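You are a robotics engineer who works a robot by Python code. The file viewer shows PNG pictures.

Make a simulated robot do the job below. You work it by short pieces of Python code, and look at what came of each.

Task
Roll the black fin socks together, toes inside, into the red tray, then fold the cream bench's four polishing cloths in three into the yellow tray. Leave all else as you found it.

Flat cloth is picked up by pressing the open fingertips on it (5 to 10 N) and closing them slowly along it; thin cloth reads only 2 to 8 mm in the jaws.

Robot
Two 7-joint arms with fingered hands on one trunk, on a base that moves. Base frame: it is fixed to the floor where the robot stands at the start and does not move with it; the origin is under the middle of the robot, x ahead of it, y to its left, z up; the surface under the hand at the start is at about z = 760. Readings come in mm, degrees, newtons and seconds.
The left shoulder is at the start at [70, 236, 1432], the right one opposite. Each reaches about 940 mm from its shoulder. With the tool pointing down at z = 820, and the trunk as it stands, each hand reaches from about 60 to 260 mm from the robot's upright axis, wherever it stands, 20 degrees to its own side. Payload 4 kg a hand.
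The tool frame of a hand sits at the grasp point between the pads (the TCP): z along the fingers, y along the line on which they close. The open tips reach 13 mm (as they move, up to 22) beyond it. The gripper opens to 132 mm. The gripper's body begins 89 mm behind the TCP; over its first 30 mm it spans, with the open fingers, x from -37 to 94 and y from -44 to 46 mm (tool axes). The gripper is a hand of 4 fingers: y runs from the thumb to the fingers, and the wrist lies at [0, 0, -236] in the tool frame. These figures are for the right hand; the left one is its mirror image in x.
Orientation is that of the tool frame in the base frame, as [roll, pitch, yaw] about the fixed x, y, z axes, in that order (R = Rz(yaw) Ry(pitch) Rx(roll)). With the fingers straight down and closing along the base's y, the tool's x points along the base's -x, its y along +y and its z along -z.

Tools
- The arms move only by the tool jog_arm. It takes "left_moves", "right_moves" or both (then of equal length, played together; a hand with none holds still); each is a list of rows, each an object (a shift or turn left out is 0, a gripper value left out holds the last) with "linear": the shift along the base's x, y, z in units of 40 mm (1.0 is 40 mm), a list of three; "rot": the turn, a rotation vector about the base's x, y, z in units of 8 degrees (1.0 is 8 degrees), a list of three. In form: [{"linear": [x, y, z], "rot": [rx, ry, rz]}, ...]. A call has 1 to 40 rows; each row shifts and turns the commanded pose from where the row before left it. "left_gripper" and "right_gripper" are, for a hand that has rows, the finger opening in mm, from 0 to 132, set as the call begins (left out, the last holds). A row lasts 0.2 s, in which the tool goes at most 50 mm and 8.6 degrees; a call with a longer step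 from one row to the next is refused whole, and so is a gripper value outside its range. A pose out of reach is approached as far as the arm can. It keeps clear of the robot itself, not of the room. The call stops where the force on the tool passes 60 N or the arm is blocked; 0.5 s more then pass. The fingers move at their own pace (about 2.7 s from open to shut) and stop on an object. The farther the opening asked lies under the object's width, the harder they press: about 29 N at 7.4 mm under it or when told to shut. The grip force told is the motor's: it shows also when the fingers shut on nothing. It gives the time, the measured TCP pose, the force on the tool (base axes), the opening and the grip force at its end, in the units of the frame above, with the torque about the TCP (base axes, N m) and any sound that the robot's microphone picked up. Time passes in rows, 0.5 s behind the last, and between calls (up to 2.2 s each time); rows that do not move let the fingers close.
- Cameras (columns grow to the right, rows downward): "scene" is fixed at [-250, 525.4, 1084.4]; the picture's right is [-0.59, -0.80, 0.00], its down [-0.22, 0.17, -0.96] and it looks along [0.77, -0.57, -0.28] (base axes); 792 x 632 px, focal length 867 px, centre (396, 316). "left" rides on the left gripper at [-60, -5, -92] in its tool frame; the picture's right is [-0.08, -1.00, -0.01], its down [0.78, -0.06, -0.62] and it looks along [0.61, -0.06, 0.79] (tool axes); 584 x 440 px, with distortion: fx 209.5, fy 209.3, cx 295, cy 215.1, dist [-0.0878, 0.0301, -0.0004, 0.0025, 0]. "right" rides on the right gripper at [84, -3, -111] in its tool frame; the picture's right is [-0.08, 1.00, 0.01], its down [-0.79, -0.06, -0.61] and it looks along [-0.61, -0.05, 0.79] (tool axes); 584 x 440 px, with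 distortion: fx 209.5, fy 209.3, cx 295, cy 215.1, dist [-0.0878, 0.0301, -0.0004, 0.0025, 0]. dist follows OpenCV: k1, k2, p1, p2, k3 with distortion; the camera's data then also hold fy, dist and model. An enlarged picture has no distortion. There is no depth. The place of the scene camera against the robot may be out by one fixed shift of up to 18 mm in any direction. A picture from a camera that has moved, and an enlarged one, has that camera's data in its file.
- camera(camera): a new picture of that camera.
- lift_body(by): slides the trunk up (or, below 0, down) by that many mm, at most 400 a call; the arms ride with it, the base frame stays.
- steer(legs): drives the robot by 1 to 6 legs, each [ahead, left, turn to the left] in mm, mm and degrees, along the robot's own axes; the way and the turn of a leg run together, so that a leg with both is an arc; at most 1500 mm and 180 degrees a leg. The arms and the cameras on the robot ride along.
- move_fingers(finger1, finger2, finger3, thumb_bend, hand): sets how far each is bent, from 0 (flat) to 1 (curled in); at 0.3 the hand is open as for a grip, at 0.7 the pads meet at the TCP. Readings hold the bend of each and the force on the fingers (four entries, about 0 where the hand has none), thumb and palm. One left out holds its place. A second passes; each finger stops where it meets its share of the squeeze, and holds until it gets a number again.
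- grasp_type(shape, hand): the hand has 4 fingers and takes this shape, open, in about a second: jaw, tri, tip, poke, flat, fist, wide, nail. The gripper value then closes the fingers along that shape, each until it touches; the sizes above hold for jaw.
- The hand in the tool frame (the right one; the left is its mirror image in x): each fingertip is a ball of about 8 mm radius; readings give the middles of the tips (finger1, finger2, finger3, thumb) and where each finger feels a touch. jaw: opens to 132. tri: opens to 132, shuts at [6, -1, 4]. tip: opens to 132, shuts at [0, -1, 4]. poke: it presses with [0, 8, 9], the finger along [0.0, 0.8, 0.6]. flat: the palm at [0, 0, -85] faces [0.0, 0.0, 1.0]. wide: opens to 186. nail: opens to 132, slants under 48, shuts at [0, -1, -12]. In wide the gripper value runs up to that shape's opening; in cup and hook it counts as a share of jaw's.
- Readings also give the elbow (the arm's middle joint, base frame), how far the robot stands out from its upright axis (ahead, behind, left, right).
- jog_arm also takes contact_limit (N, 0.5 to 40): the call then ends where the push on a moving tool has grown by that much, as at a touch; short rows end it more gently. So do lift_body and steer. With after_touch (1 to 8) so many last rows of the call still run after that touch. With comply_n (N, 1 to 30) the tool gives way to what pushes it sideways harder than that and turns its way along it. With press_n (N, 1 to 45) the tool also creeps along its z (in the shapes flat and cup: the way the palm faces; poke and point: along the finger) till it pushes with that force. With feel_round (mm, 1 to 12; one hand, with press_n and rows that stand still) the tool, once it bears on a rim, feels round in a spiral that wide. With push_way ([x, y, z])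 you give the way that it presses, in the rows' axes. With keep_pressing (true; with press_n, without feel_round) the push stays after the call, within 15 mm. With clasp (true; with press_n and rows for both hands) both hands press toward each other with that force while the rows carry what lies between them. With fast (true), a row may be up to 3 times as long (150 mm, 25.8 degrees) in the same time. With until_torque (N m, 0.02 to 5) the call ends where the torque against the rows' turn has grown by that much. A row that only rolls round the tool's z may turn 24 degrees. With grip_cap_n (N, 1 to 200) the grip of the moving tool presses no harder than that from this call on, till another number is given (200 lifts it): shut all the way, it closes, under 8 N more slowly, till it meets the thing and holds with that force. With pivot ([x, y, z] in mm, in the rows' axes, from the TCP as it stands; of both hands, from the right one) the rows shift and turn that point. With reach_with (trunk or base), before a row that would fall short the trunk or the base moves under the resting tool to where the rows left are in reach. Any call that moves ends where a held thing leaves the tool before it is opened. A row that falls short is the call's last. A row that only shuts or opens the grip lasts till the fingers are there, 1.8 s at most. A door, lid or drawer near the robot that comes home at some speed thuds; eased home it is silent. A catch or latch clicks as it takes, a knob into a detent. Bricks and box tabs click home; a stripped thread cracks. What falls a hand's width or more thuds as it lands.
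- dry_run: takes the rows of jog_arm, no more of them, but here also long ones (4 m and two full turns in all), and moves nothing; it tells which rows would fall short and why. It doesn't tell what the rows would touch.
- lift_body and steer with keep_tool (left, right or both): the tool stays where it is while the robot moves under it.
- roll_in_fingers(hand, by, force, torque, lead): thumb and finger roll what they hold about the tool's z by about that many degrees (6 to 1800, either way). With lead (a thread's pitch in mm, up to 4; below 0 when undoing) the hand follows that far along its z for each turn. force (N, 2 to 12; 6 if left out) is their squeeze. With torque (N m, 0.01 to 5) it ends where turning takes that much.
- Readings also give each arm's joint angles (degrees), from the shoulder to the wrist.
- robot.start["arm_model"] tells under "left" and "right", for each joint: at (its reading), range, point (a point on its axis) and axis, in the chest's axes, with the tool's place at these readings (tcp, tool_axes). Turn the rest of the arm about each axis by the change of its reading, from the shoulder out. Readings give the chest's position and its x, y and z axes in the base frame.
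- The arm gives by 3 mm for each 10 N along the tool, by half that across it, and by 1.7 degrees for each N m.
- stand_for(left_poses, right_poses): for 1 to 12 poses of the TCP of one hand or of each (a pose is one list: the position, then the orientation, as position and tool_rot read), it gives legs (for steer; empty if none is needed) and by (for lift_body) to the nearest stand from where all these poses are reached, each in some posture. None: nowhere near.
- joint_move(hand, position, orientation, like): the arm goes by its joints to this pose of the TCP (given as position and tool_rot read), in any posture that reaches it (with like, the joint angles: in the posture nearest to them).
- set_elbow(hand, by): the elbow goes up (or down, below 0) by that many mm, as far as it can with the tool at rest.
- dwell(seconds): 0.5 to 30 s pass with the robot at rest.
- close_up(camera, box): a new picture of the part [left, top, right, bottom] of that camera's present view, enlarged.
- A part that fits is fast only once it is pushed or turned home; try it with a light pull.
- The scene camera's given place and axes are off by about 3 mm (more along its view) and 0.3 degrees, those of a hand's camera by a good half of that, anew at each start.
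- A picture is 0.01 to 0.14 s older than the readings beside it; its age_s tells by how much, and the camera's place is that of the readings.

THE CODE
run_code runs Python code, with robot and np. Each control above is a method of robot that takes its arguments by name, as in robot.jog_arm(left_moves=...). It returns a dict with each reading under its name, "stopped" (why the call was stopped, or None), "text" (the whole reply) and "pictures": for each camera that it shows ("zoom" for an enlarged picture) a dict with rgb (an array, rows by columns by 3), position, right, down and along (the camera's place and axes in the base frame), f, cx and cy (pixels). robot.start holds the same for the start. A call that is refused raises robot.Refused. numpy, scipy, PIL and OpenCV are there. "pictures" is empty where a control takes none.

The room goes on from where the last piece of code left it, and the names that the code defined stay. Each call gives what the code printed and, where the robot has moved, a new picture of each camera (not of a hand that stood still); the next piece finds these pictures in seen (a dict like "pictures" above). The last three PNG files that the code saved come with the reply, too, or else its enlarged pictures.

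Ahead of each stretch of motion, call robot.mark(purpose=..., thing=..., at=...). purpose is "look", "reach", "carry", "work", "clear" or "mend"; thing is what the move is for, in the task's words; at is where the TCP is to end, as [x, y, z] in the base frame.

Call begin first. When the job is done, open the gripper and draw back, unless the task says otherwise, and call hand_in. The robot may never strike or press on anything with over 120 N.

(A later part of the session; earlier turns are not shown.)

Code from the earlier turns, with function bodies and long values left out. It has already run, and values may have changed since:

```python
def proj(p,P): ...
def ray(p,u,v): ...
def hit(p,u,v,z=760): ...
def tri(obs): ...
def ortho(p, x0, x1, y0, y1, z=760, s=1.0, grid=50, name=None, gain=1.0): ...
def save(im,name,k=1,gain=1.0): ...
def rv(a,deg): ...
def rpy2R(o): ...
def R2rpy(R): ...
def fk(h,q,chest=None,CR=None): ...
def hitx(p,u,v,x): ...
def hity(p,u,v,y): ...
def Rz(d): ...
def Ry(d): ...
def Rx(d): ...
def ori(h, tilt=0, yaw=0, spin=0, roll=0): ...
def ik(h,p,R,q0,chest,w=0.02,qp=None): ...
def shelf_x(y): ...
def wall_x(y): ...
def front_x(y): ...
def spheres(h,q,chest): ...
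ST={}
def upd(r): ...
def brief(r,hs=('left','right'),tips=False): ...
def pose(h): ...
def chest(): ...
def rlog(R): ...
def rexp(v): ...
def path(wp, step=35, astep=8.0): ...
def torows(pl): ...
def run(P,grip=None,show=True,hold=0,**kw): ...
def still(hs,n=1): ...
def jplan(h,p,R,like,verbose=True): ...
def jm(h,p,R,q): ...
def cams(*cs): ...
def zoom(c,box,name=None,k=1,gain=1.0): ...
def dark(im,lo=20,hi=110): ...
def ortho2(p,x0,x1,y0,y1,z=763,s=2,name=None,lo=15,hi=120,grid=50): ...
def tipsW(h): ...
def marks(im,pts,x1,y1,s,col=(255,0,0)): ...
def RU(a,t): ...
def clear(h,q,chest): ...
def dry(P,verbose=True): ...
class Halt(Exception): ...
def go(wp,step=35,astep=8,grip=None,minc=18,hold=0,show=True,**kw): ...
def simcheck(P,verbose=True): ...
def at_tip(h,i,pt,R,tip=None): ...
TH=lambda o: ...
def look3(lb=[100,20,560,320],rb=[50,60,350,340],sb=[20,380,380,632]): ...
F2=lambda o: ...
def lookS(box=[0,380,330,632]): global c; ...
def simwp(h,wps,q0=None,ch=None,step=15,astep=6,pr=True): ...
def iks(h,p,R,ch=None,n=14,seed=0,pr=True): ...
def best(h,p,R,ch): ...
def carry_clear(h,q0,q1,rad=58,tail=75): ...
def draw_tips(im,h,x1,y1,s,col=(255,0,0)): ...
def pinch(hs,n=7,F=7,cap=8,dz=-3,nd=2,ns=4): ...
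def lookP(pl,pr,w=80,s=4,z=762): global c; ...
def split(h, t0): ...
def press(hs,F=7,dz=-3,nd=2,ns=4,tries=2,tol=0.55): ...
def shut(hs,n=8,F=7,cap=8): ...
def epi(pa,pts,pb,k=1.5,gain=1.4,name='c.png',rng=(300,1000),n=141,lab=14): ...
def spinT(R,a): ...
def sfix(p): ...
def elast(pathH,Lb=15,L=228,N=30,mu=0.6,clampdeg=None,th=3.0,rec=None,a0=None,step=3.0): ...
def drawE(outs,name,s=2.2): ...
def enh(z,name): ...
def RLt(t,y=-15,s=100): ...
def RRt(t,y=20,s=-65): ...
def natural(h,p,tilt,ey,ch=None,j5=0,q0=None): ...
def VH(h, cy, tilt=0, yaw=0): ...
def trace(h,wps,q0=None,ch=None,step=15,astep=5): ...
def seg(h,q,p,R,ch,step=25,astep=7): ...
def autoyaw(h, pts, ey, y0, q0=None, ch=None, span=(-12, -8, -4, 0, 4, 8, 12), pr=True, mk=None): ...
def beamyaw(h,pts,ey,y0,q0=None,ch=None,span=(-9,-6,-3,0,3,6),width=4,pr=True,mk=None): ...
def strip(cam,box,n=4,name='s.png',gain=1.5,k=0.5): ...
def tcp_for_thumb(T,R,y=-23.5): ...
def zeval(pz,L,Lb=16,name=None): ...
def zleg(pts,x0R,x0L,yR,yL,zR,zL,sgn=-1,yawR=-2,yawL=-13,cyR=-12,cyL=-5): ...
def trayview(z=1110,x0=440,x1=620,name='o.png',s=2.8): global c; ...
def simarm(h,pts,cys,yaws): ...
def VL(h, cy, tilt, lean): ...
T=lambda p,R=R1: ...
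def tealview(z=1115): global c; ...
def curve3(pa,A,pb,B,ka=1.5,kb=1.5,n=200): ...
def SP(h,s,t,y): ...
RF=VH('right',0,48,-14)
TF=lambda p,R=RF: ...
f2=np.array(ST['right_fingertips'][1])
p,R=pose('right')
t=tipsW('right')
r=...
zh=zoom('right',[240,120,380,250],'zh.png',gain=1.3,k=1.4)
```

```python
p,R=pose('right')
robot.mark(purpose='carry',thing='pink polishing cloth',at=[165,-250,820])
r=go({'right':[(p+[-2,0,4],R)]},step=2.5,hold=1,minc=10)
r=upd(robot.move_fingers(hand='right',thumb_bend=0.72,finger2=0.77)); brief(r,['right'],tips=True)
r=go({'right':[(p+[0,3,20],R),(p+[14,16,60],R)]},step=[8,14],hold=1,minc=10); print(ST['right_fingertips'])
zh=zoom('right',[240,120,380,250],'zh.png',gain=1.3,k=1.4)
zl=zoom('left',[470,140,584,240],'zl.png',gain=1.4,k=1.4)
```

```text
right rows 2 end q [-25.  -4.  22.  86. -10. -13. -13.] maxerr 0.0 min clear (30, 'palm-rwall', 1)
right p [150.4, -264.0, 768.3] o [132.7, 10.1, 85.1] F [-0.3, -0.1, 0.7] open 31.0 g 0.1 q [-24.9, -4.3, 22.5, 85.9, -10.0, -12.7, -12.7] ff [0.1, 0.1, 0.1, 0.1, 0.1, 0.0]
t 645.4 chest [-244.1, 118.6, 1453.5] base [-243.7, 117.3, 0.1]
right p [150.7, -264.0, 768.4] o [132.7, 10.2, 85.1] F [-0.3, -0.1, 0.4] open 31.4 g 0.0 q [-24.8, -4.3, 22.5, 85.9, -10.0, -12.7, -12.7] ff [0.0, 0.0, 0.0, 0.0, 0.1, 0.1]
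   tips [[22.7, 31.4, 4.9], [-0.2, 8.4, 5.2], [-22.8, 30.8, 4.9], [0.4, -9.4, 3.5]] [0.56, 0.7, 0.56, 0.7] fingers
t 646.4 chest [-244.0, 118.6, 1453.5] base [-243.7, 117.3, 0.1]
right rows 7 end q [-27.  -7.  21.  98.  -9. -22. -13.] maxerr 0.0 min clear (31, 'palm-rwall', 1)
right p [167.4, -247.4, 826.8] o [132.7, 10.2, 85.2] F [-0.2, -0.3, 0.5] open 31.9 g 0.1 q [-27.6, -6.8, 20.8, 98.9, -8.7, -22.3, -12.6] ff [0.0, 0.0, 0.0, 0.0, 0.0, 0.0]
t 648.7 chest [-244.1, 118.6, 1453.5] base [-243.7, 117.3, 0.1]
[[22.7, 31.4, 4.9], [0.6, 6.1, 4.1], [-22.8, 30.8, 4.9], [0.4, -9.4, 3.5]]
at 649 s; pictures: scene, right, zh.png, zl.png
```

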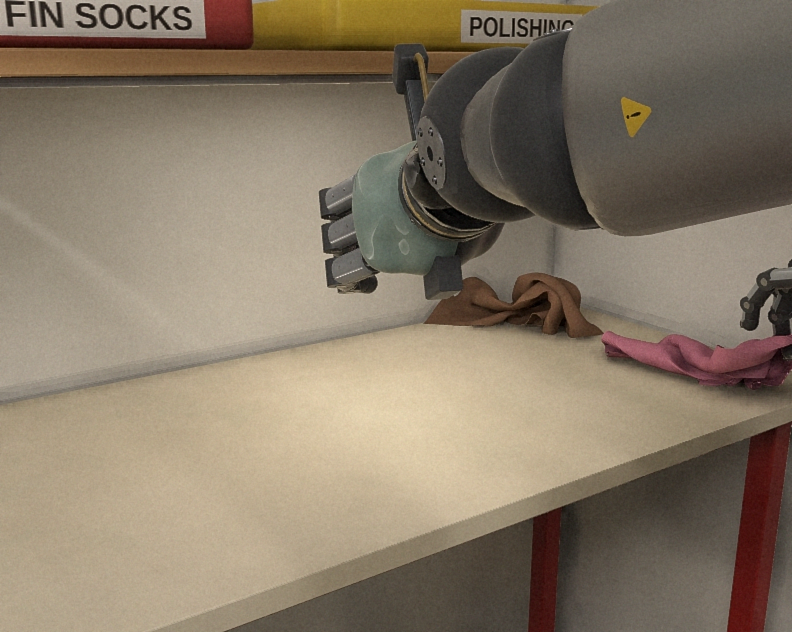

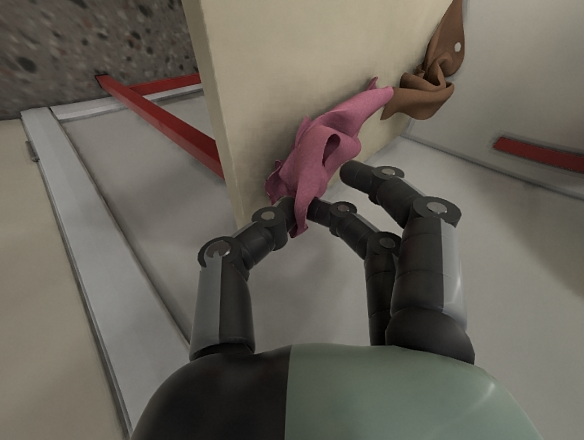

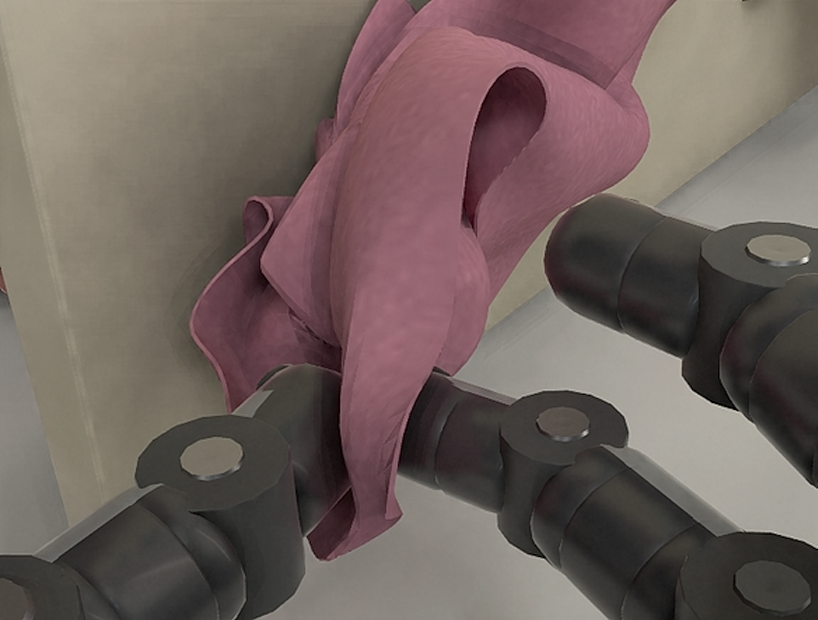

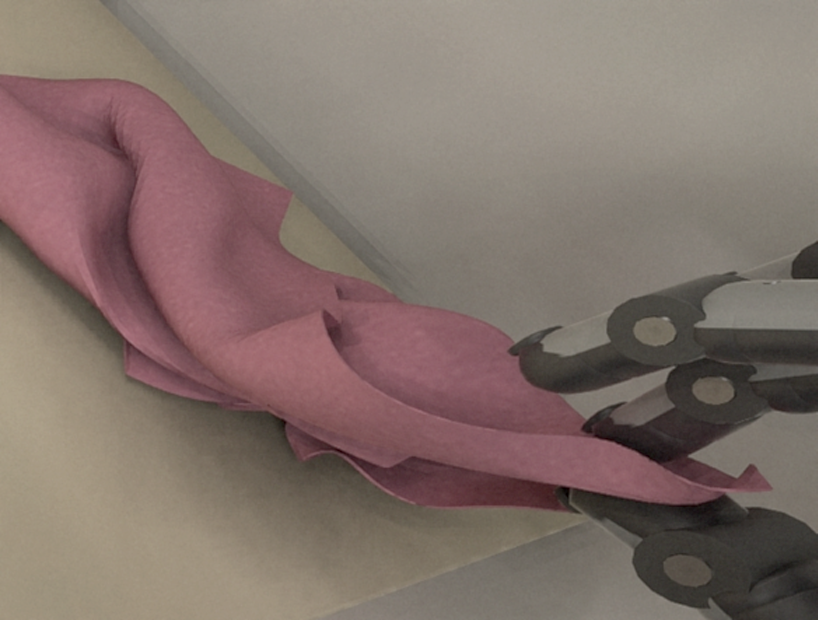

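```python
W=beamyaw('right',[((215,-205,910),0,50),((250,-130,1020),0,54),((262,-30,1100),0,56)],-170,-14,span=(-3,0,3,6,9,12))
robot.mark(purpose='carry',thing='pink polishing cloth',at=[262,-30,1100])
r=go({'right':W},step=24,hold=6,minc=10); print(ST['right_fingertips'])
c=cams('left','right','scene'); uv=proj(c['scene'],np.array([[262,-30,1100],[262,-30,760]])); print(uv)
```

```text
right [ 215. -205.  910.] 50 -2 [-26.  -6.  21. 111. -21. -33.   0.] 0.0 -93 -87 -93 (72, 'palm-rwall')
right [ 250. -130. 1020.] 54 10 [-22.  -6.  19. 124. -37. -45.  20.] 0.0 -91 -89 -90 (84, 'fore-rwall')
right [ 262.  -30. 1100.] 56 10 [-22.  -9.  -6. 134.  -0. -57.  -3.] 0.0 -76 -59 -59 (157, 'palm-tray')
right rows 17 end q [-22.  -9.  -6. 134.  -0. -57.  -3.] maxerr 0.0 min clear (52, 'palm-rwall', 1)
right p [262.2, -29.4, 1099.1] o [124.6, -8.2, 94.3] F [-0.1, 0.2, 0.3] open 32.5 g 0.1 q [-21.7, -6.7, -7.7, 134.1, 1.4, -57.7, -1.7] ff [0.1, 0.0, 0.0, 0.1, 0.0, 0.1]
t 654.8 chest [-243.5, 119.2, 1453.3] base [-243.7, 117.3, 0.1]
[[22.7, 31.4, 4.9], [0.1, 5.9, 3.2], [-22.8, 30.8, 4.9], [-0.3, -9.7, 2.8]]
[[570.2  45.2]
 [549.7 429.9]]
at 655 s; pictures: scene, right
```

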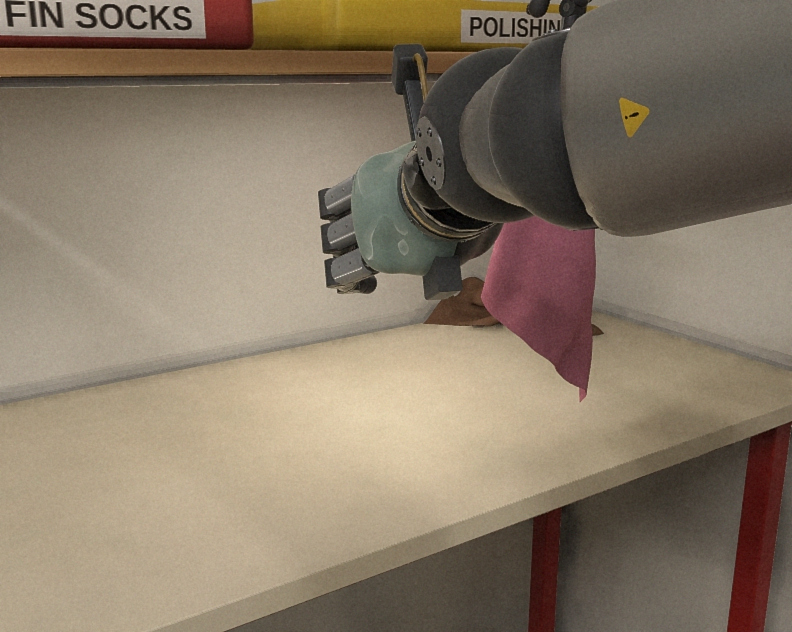

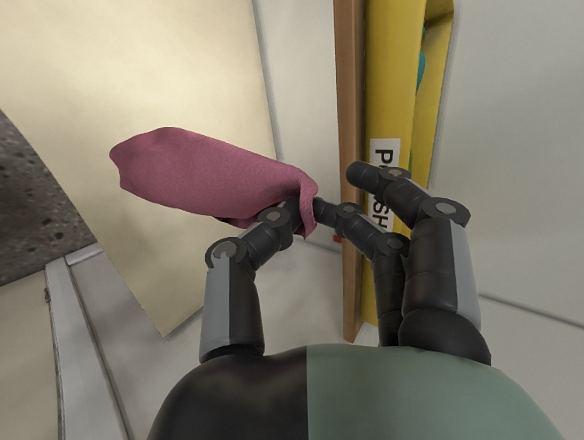

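```python
zsA=zoom('scene',[440,200,680,420],'s.png',k=1.1,gain=1.4)
zlA=zoom('left',[330,0,584,260],'zl.png',gain=1.5,k=1.6)
zrA=zoom('right',[90,100,340,260],'zr.png',gain=1.4,k=1.6)
print(zlA['position'],zrA['position'])
```

```text
[ 182.6  192.2 1049.2] [ 163.5   38.  1171.4]
at 659 s; pictures: s.png, zl.png, zr.png
```

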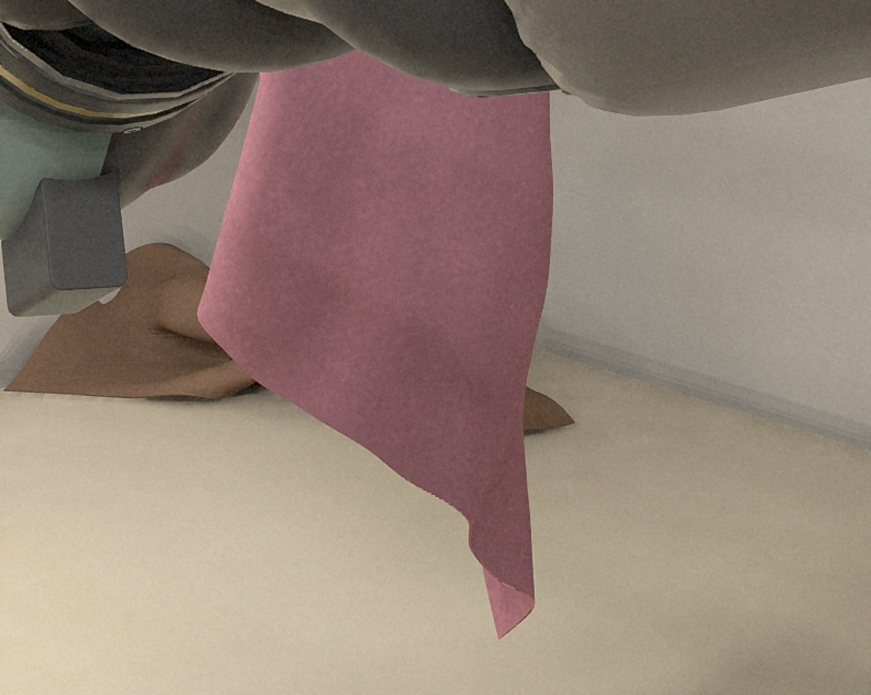

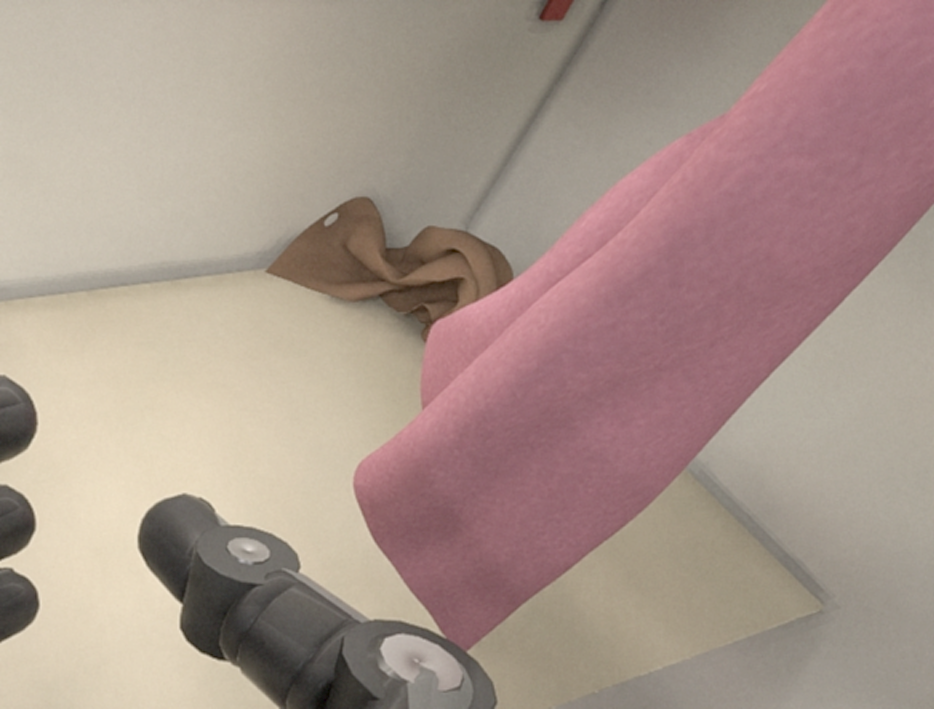

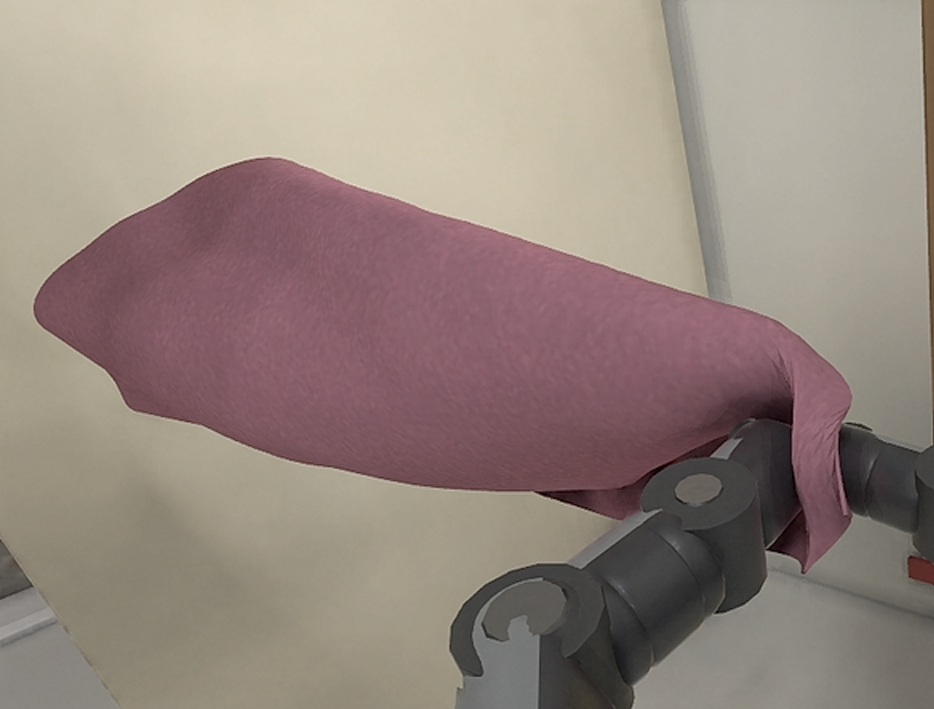

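```python
zsF=sfix(zsA)
print('fold bottom',tri([(zsF,198/1.1,315/1.1),(zlA,357/1.6,480/1.6),(zrA,265/1.6,158/1.6)]))
for z in (920,900,880,860): print(z,hit(zlA,435/1.6,325/1.6,z).round(),hit(zlA,422/1.6,400/1.6,z).round())
print('tip',hitx(zsF,500/1.1,637/1.1,245).round(), tri([(zsF,535/1.1,603/1.1),(zrA,36/1.6,305/1.6)]))
c=cams('left','right','scene')
save(np.hstack([ortho(c['left'],180,400,-140,80,z=885,s=3,gain=1.4,grid=20),ortho(c['right'],180,400,-140,80,z=885,s=3,gain=1.4,grid=20)]),'o.png')
```

```text
fold bottom (array([272.6,  42.2, 891.4]), [5.861066147872673, 2.9470967907500776, 3.6078876043687456])
920 [311.  -6. 920.] [278.  25. 920.]
900 [331. -37. 900.] [292.  -0. 900.]
880 [351. -68. 880.] [307. -26. 880.]
860 [371. -98. 860.] [322. -52. 860.]
tip [245. -46. 789.] (array([202.4,   3.2, 824.9]), [8.290026346730055, 8.290026346730139])
at 660 s; pictures: o.png
```

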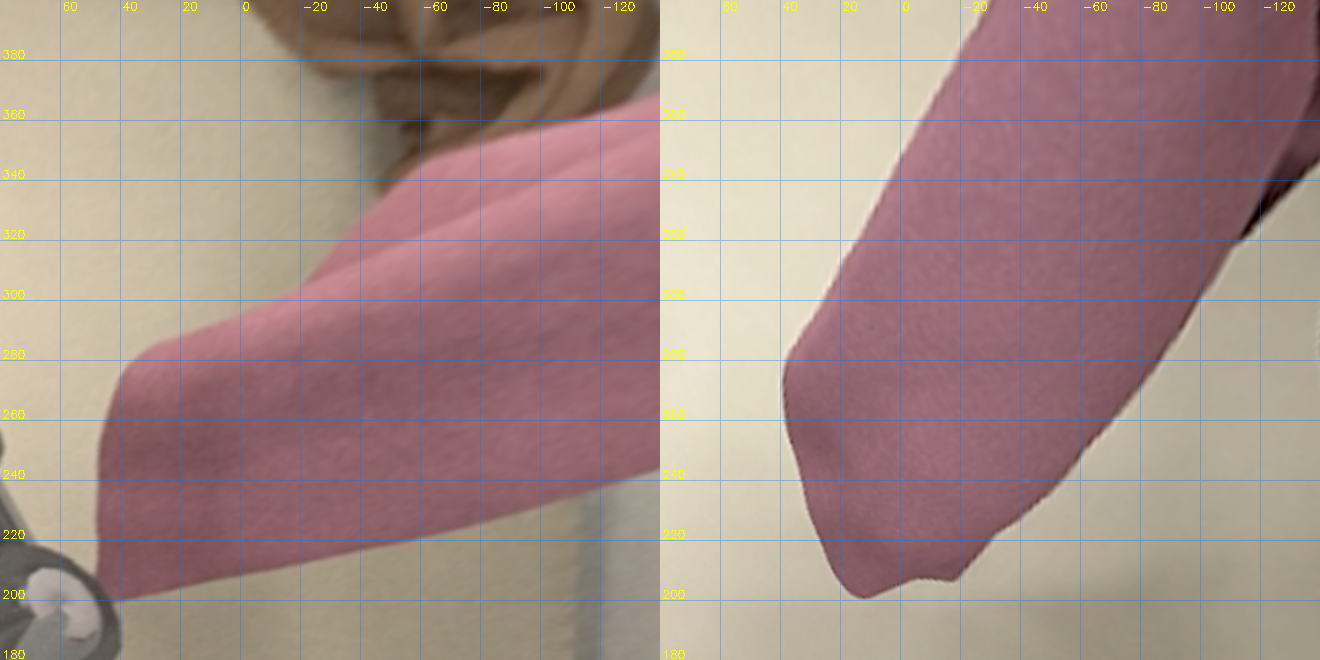

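```python
q=np.array(ST['right_joint angles'],float); q1=q.copy(); q1[6]+=115
p1,R1,_,_=fk('right',q1,chest()); p,R=pose('right'); print(p1.round(),R1.round(2))
qq=jplan('right',p,R1,q1)
robot.mark(purpose='work',thing='pink polishing cloth',at=[float(v) for v in p.round()])
jm('right',p,R1,qq); r=upd(robot.dwell(seconds=1.5)); print(ST['right_fingertips'])
zsA=zoom('scene',[440,200,680,420],'s.png',k=1.1,gain=1.4)
zlA=zoom('left',[330,0,584,260],'zl.png',gain=1.5,k=1.6)
c=cams('right'); save(c['right']['rgb'],'zr.png',k=1.6,gain=1.4)
```

```text
[ 262.  -29. 1101.] [[ 0.6 -0.2  0.8]
 [-0.5 -0.9  0.1]
 [ 0.7 -0.5 -0.6]]
right q [-21.8  -6.6  -7.4 133.9   0.9 -57.4 113.8] err 0.0 0.0 clear (153, 'cam-tray', np.float64(1.0)) tip zmin 1058 arm-arm 153 mid [ 262.1  -29.  1100.3] [ 262.1  -29.1 1099.9] [ 262.2  -29.2 1099.5]
Traceback (most recent call last):
  File "code308", line 5, in <module>
    jm('right',p,R1,qq); r=upd(robot.dwell(seconds=1.5)); print(ST['right_fingertips'])
    ~~^^^^^^^^^^^^^^^^^
  File "code13", line 13, in jm
    r=upd(robot.joint_move(hand=h,position=[float(x) for x in p],orientation=[float(x) for x in R2rpy(R)],like=[float(x) for x in q])); brief(r,[h]); return r
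          ~~~~~~~~~~~~~~~~^^^^^^^^^^^^^^^^^^^^^^^^^^^^^^^^^^^^^^^^^^^^^^^^^^^^^^^^^^^^^^^^^^^^^^^^^^^^^^^^^^^^^^^^^^^^^^^^^^^^^^^^^^^
Refused: it found no way there; nothing moved
at 660 s; pictures: scene
```

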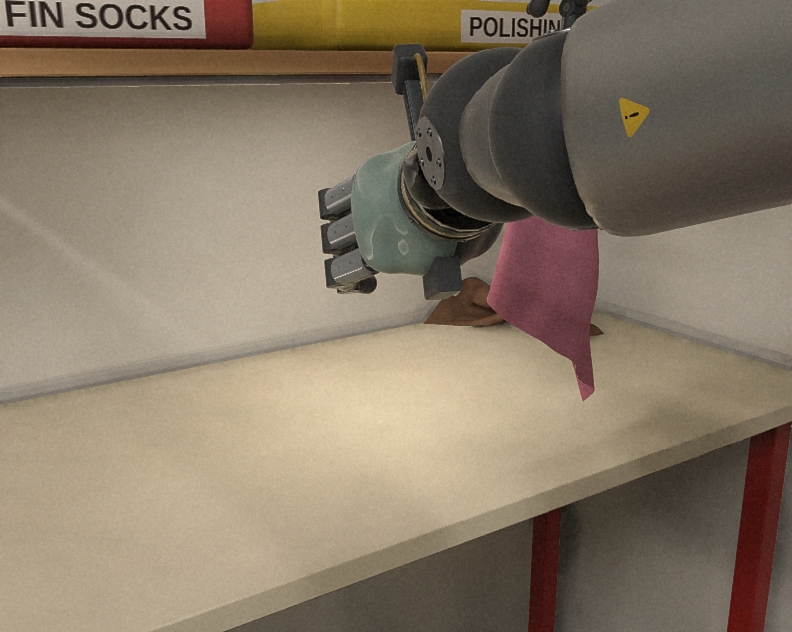

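```python
W=beamyaw('right',[((262,-32,1100),-50,56),((262,-35,1100),-20,56),((262,-35,1100),8,56),((262,-35,1100),35,56)],-150,10,span=(-9,-6,-3,0,3,6,9),mk=SP)
P=path({'right':W},30,8); print(simcheck(P),dry(P))
```

```text
right [ 262.  -32. 1100.] 56 16 [-19.  -9.   6. 134. -31. -58.  47.] 0.0 -65 -62 -65 (154, 'palm-tray')
right [ 262.  -35. 1100.] 56 25 [-11.  -5.  17. 131. -64. -53. 101.] 0.1 -97 -72 -97 (94, 'fore-rwall')
right [ 262.  -35. 1100.] 56 34 [ -6.   1.  20. 127. -79. -45. 138.] 0.0 -133 -112 -133 (57, 'fore-rwall')
right [ 262.  -35. 1100.] 56 37 [ -4.   2.  21. 126. -83. -42. 166.] 0.0 -141 -134 -141 (47, 'fore-rwall')
right rows 16 end q [ -4.   2.  21. 126. -83. -42. 166.] maxerr 0.0 min clear (47, 'fore-rwall', 16)
47 True
at 660 s; pictures: scene
```

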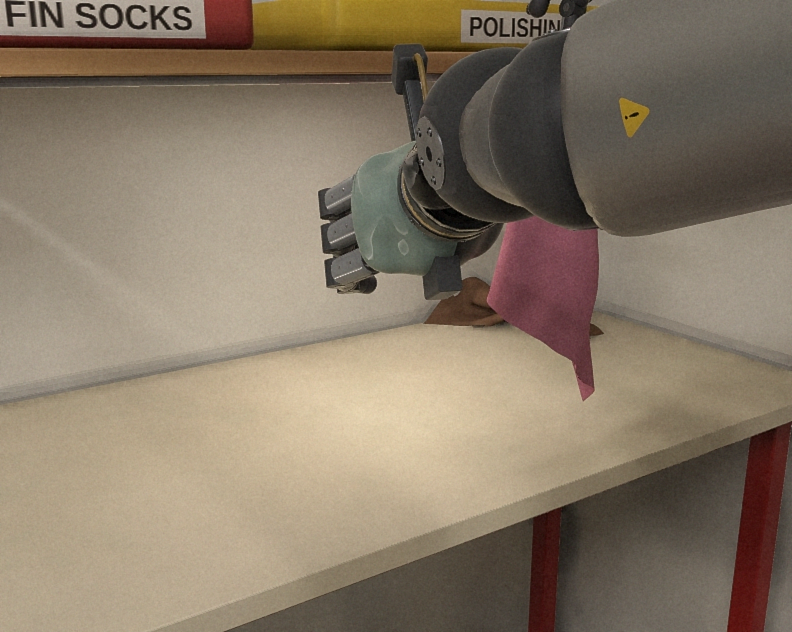

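```python
for yw in (10,4,0):
    W=[((262,-32,1100),SP('right',s,56,10+(yw-10)*(i+1)/4)) for i,s in enumerate((-50,-20,8,35))]
    print(yw,trace('right',W))
P=path({'right':W},30,8); print(simcheck(P),dry(P))
```

```text
10 [(array([-22.,  -9.,  -5., 134.,  -2., -58.,  28.]), np.float64(0.0), -63, -59, -59), (array([-22.,  -9.,  -5., 134.,  -2., -58.,  58.]), np.float64(0.0), -59, -59, -59), (array([-22.,  -9.,  -5., 134.,  -2., -58.,  86.]), np.float64(0.0), -59, -59, -59), (array([-22.,  -9.,  -5., 134.,  -2., -58., 113.]), np.float64(0.0), -59, -59, -59)]
4 [(array([-22.,  -9.,  -8., 134.,   5., -57.,  24.]), np.float64(0.0), -63, -58, -58), (array([-22.,  -9., -11., 134.,  12., -56.,  50.]), np.float64(0.0), -57, -56, -56), (array([-22.,  -9., -13., 134.,  18., -55.,  74.]), np.float64(0.0), -56, -55, -55), (array([-21.,  -9., -15., 134.,  24., -55.,  97.]), np.float64(0.0), -55, -54, -54)]
0 [(array([-22.,  -9., -10., 134.,  10., -57.,  21.]), np.float64(0.0), -62, -57, -57), (array([-22.,  -9., -14., 134.,  20., -55.,  45.]), np.float64(0.0), -56, -55, -55), (array([-21.,  -9., -18., 133.,  30., -53.,  67.]), np.float64(0.0), -54, -53, -53), (array([-20.,  -9., -21., 133.,  38., -52.,  90.]), np.float64(0.0), -52, -51, -51)]
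right rows 16 end q [-20.  -9. -21. 133.  38. -52.  90.] maxerr 0.0 min clear (157, 'palm-tray', 1)
157 True
at 660 s; pictures: scene
```

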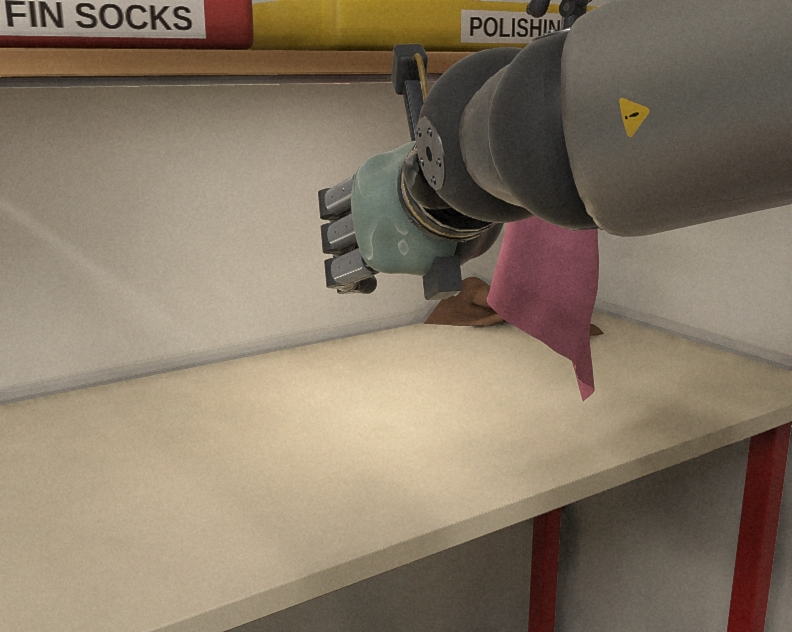

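```python
W=[((262,-32,1100),SP('right',s,56,10)) for s in (-50,-20,8,35)]
robot.mark(purpose='work',thing='pink polishing cloth',at=[262,-32,1100])
r=go({'right':W},step=30,astep=8,hold=6); print(ST['right_fingertips'])
zsA=zoom('scene',[440,200,680,420],'s.png',k=1.1,gain=1.4)
zlA=zoom('left',[330,0,584,260],'zl.png',gain=1.5,k=1.6)
c=cams('right'); save(c['right']['rgb'],'zr.png',k=1.6,gain=1.4)
```

```text
right rows 16 end q [-22.  -9.  -5. 134.  -2. -58. 113.] maxerr 0.0 min clear (154, 'cam-tray', 16)
right p [261.7, -32.4, 1099.4] o [-140.0, -43.0, -41.4] F [-0.1, 0.5, -0.2] open 32.5 g 0.1 q [-22.2, -8.6, -6.4, 134.3, 0.4, -57.4, 111.8] ff [0.1, 0.1, 0.0, 0.0, 0.0, 0.1]
t 664.7 chest [-243.6, 119.2, 1453.1] base [-243.7, 117.3, 0.1]
[[22.7, 31.4, 4.9], [0.1, 5.9, 3.2], [-22.8, 30.8, 4.9], [-0.3, -9.7, 2.8]]
at 666 s; pictures: scene, right, s.png, zl.png, zr.png
```

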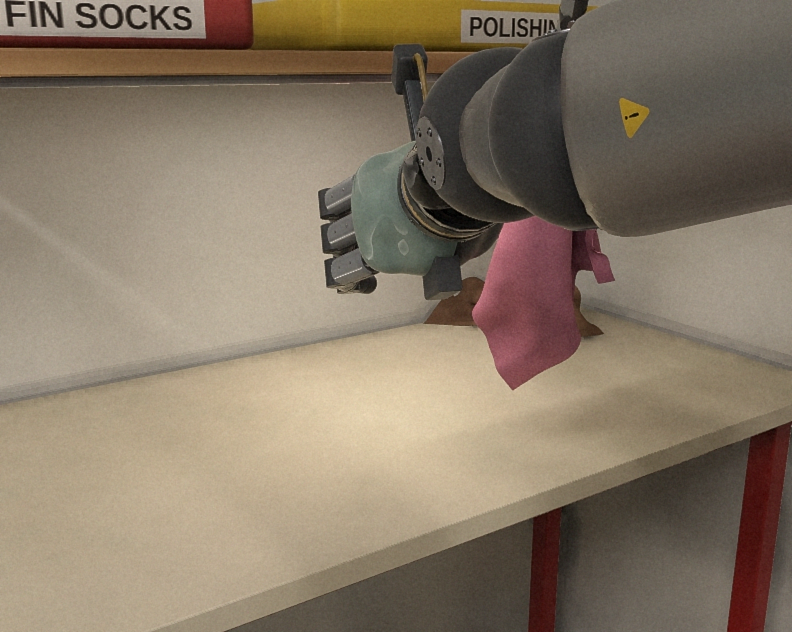

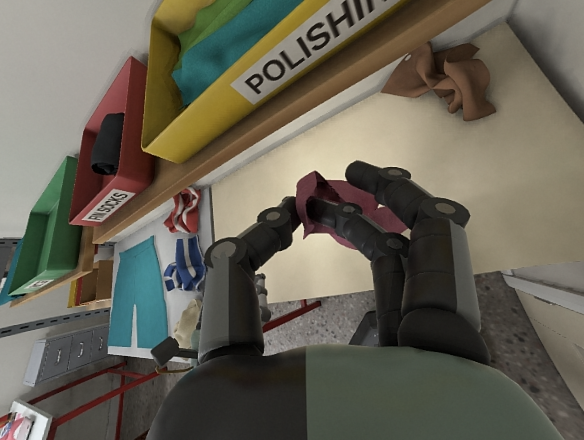

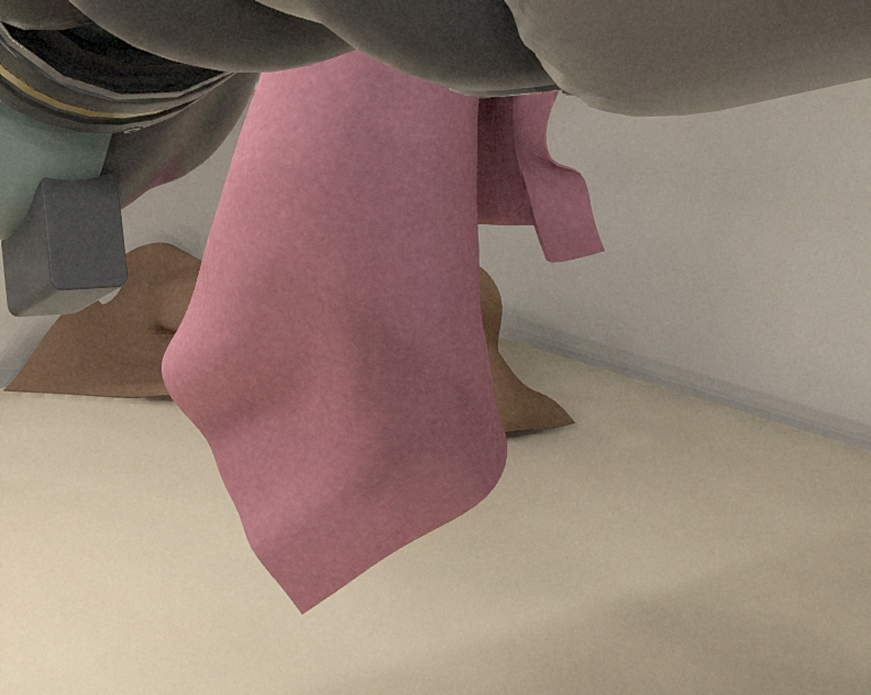

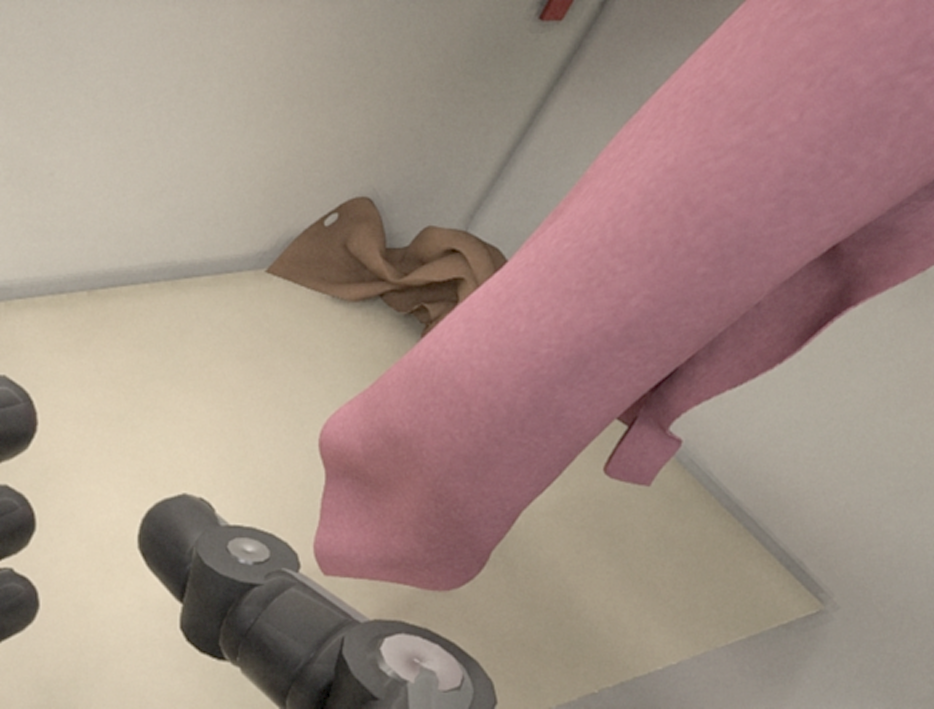

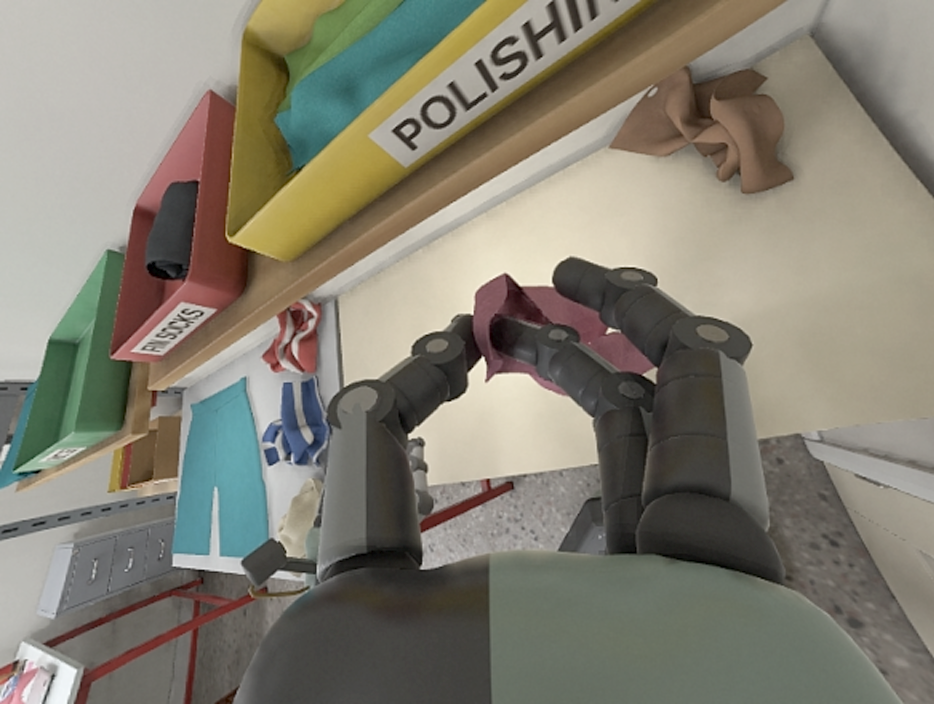

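```python
def pair(zs_,zl_,pts,ks=1.1,kl=1.6):
    out={}
    for n,(a,b) in pts.items():
        X,e=tri([(sfix(zs_),a[0]/ks,a[1]/ks),(zl_,b[0]/kl,b[1]/kl)]); out[n]=X; print(n,X.round(),np.round(e,1))
    return out
o=pair(zsA,zlA,dict(c1=((604,250),(652,486)),c2=((550,262),(605,472)),k=((582,175),(681,443)),k2=((548,150),(668,425)),tip=((302,613),(320,572))))
zs2=zoom('scene',[570,225,630,295],'s.png',k=1.0,gain=1.5)
zl2=zoom('left',[475,140,545,200],'zl.png',gain=1.6,k=1.4)
zr2=zoom('right',[290,160,430,270],'zr.png',gain=1.8,k=1.4)
```

```text
c1 [224. -54. 906.] [0.4 0.4]
c2 [237. -47. 902.] [0. 0.]
k [229. -48. 926.] [1.3 1.3]
k2 [234. -39. 933.] [1.9 1.9]
tip [269.  13. 802.] [1.8 1.8]
at 668 s; pictures: s.png, zl.png, zr.png
```

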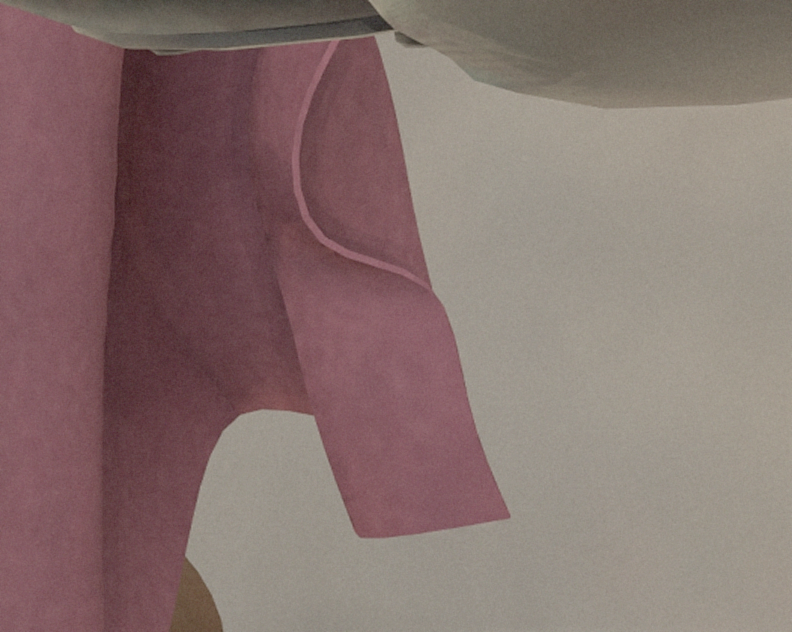

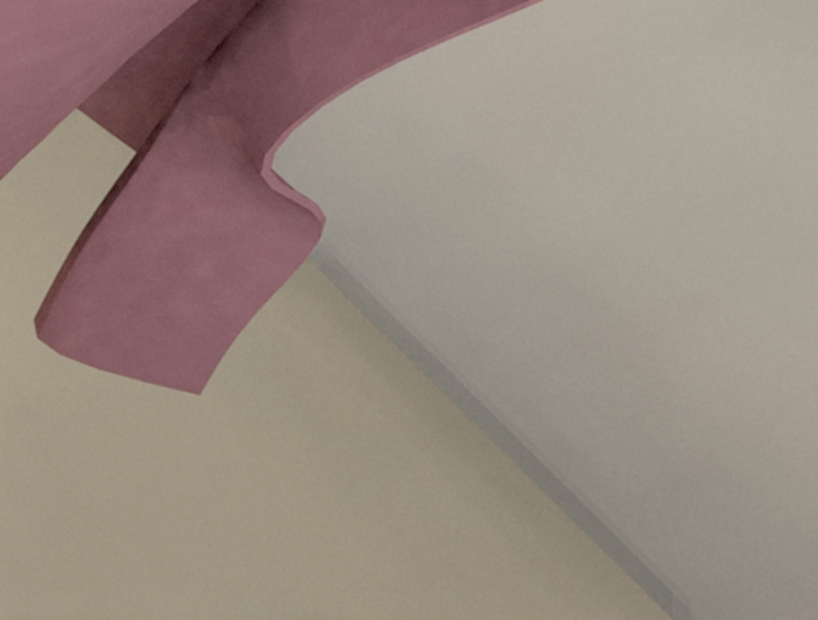

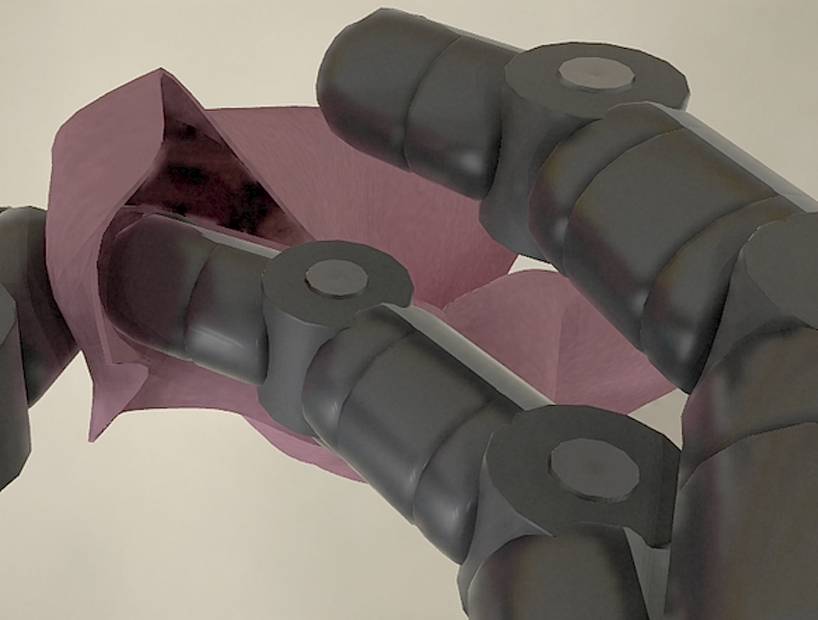

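```python
W=[((262,-32,1100),SP('right',s,56,10)) for s in (60,85)]
robot.mark(purpose='work',thing='pink polishing cloth',at=[262,-32,1100])
r=go({'right':W},step=30,astep=5,hold=10); print(ST['right_fingertips'])
zsA=zoom('scene',[440,200,680,420],'s.png',k=1.1,gain=1.4)
zlA=zoom('left',[330,0,584,260],'zl.png',gain=1.5,k=1.6)
c=cams('right'); save(c['right']['rgb'],'zr.png',k=1.6,gain=1.4)
```

```text
right rows 11 end q [-22.  -9.  -5. 134.  -2. -58. 163.] maxerr 0.0 min clear (152, 'cam-tray', 4)
right p [262.6, -31.5, 1100.5] o [-123.8, -4.1, -77.2] F [0.2, -0.4, -0.2] open 32.5 g 0.1 q [-22.0, -7.4, -6.2, 134.2, -1.3, -57.1, 164.6] ff [0.1, 0.0, 0.1, 0.0, 0.1, 0.0]
t 671.8 chest [-243.5, 119.2, 1453.5] base [-243.7, 117.3, 0.1]
[[22.7, 31.4, 4.9], [0.1, 5.9, 3.2], [-22.8, 30.8, 4.9], [-0.3, -9.7, 2.8]]
at 674 s; pictures: scene, right, s.png, zl.png, zr.png
```

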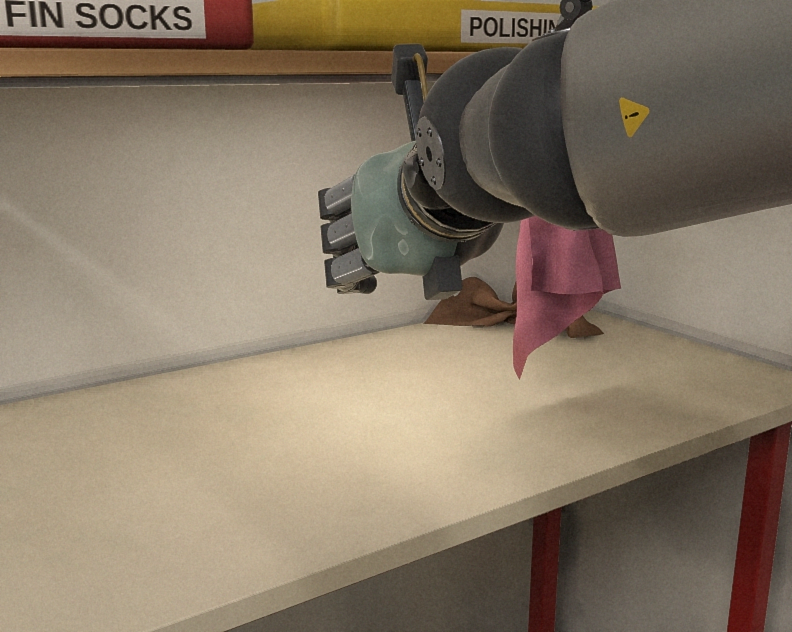

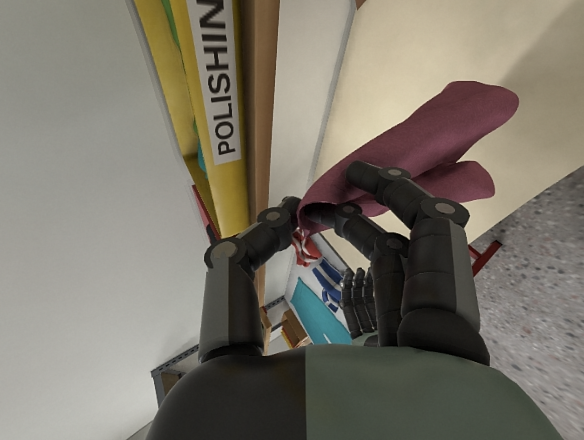

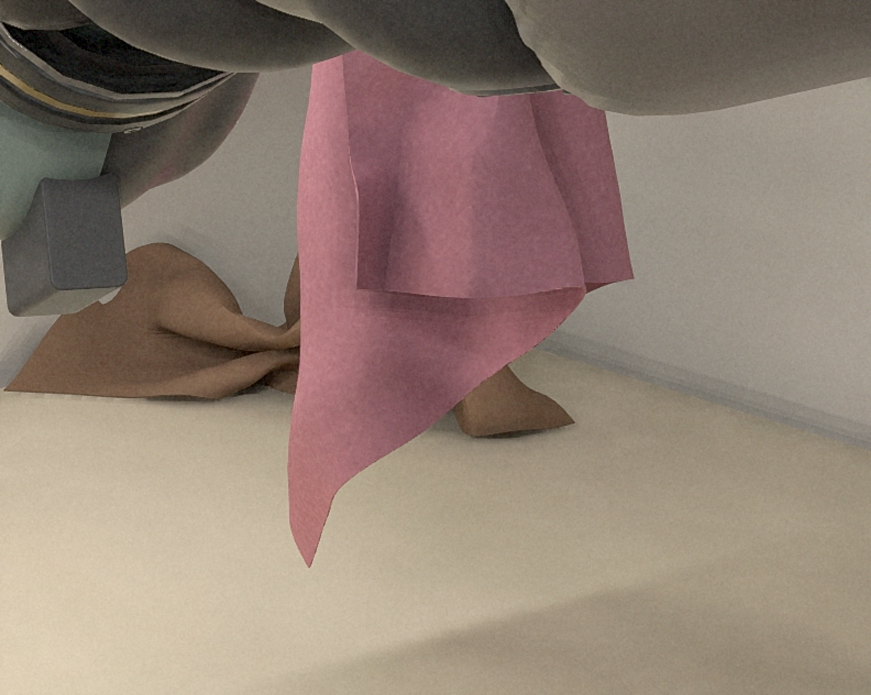

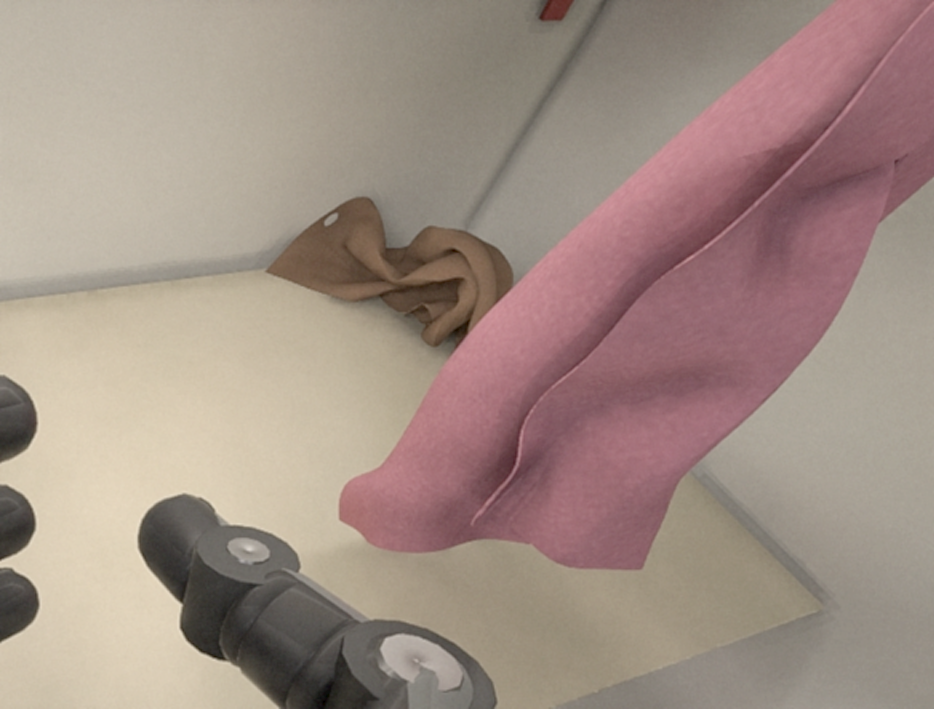

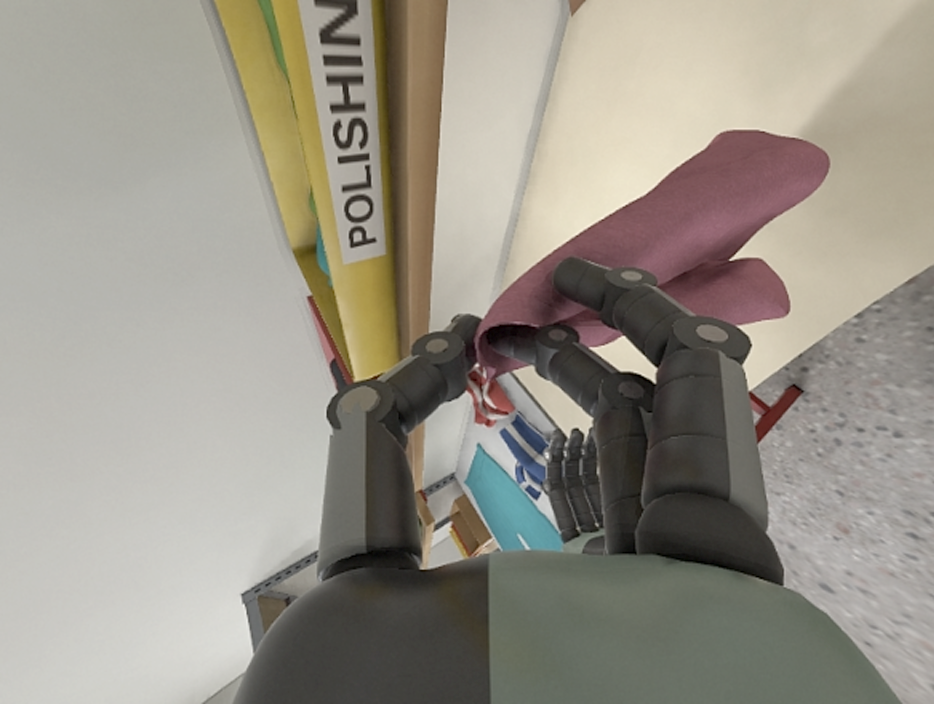

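```python
o=pair(zsA,zlA,dict(c1=((357,288),(473,523)),k=((357,190),(523,420))))
zs2=zoom('scene',[500,225,630,310],'s.png',k=1.1,gain=1.5)
zl2=zoom('left',[410,100,540,230],'zl.png',gain=1.6,k=1.6)
zs3=zoom('scene',[500,225,630,310],'s3.png',k=1.1,gain=1.5)
```

```text
c1 [232.  31. 908.] [1.3 1.3]
k [254.   9. 928.] [2. 2.]
at 676 s; pictures: s.png, zl.png, s3.png
```

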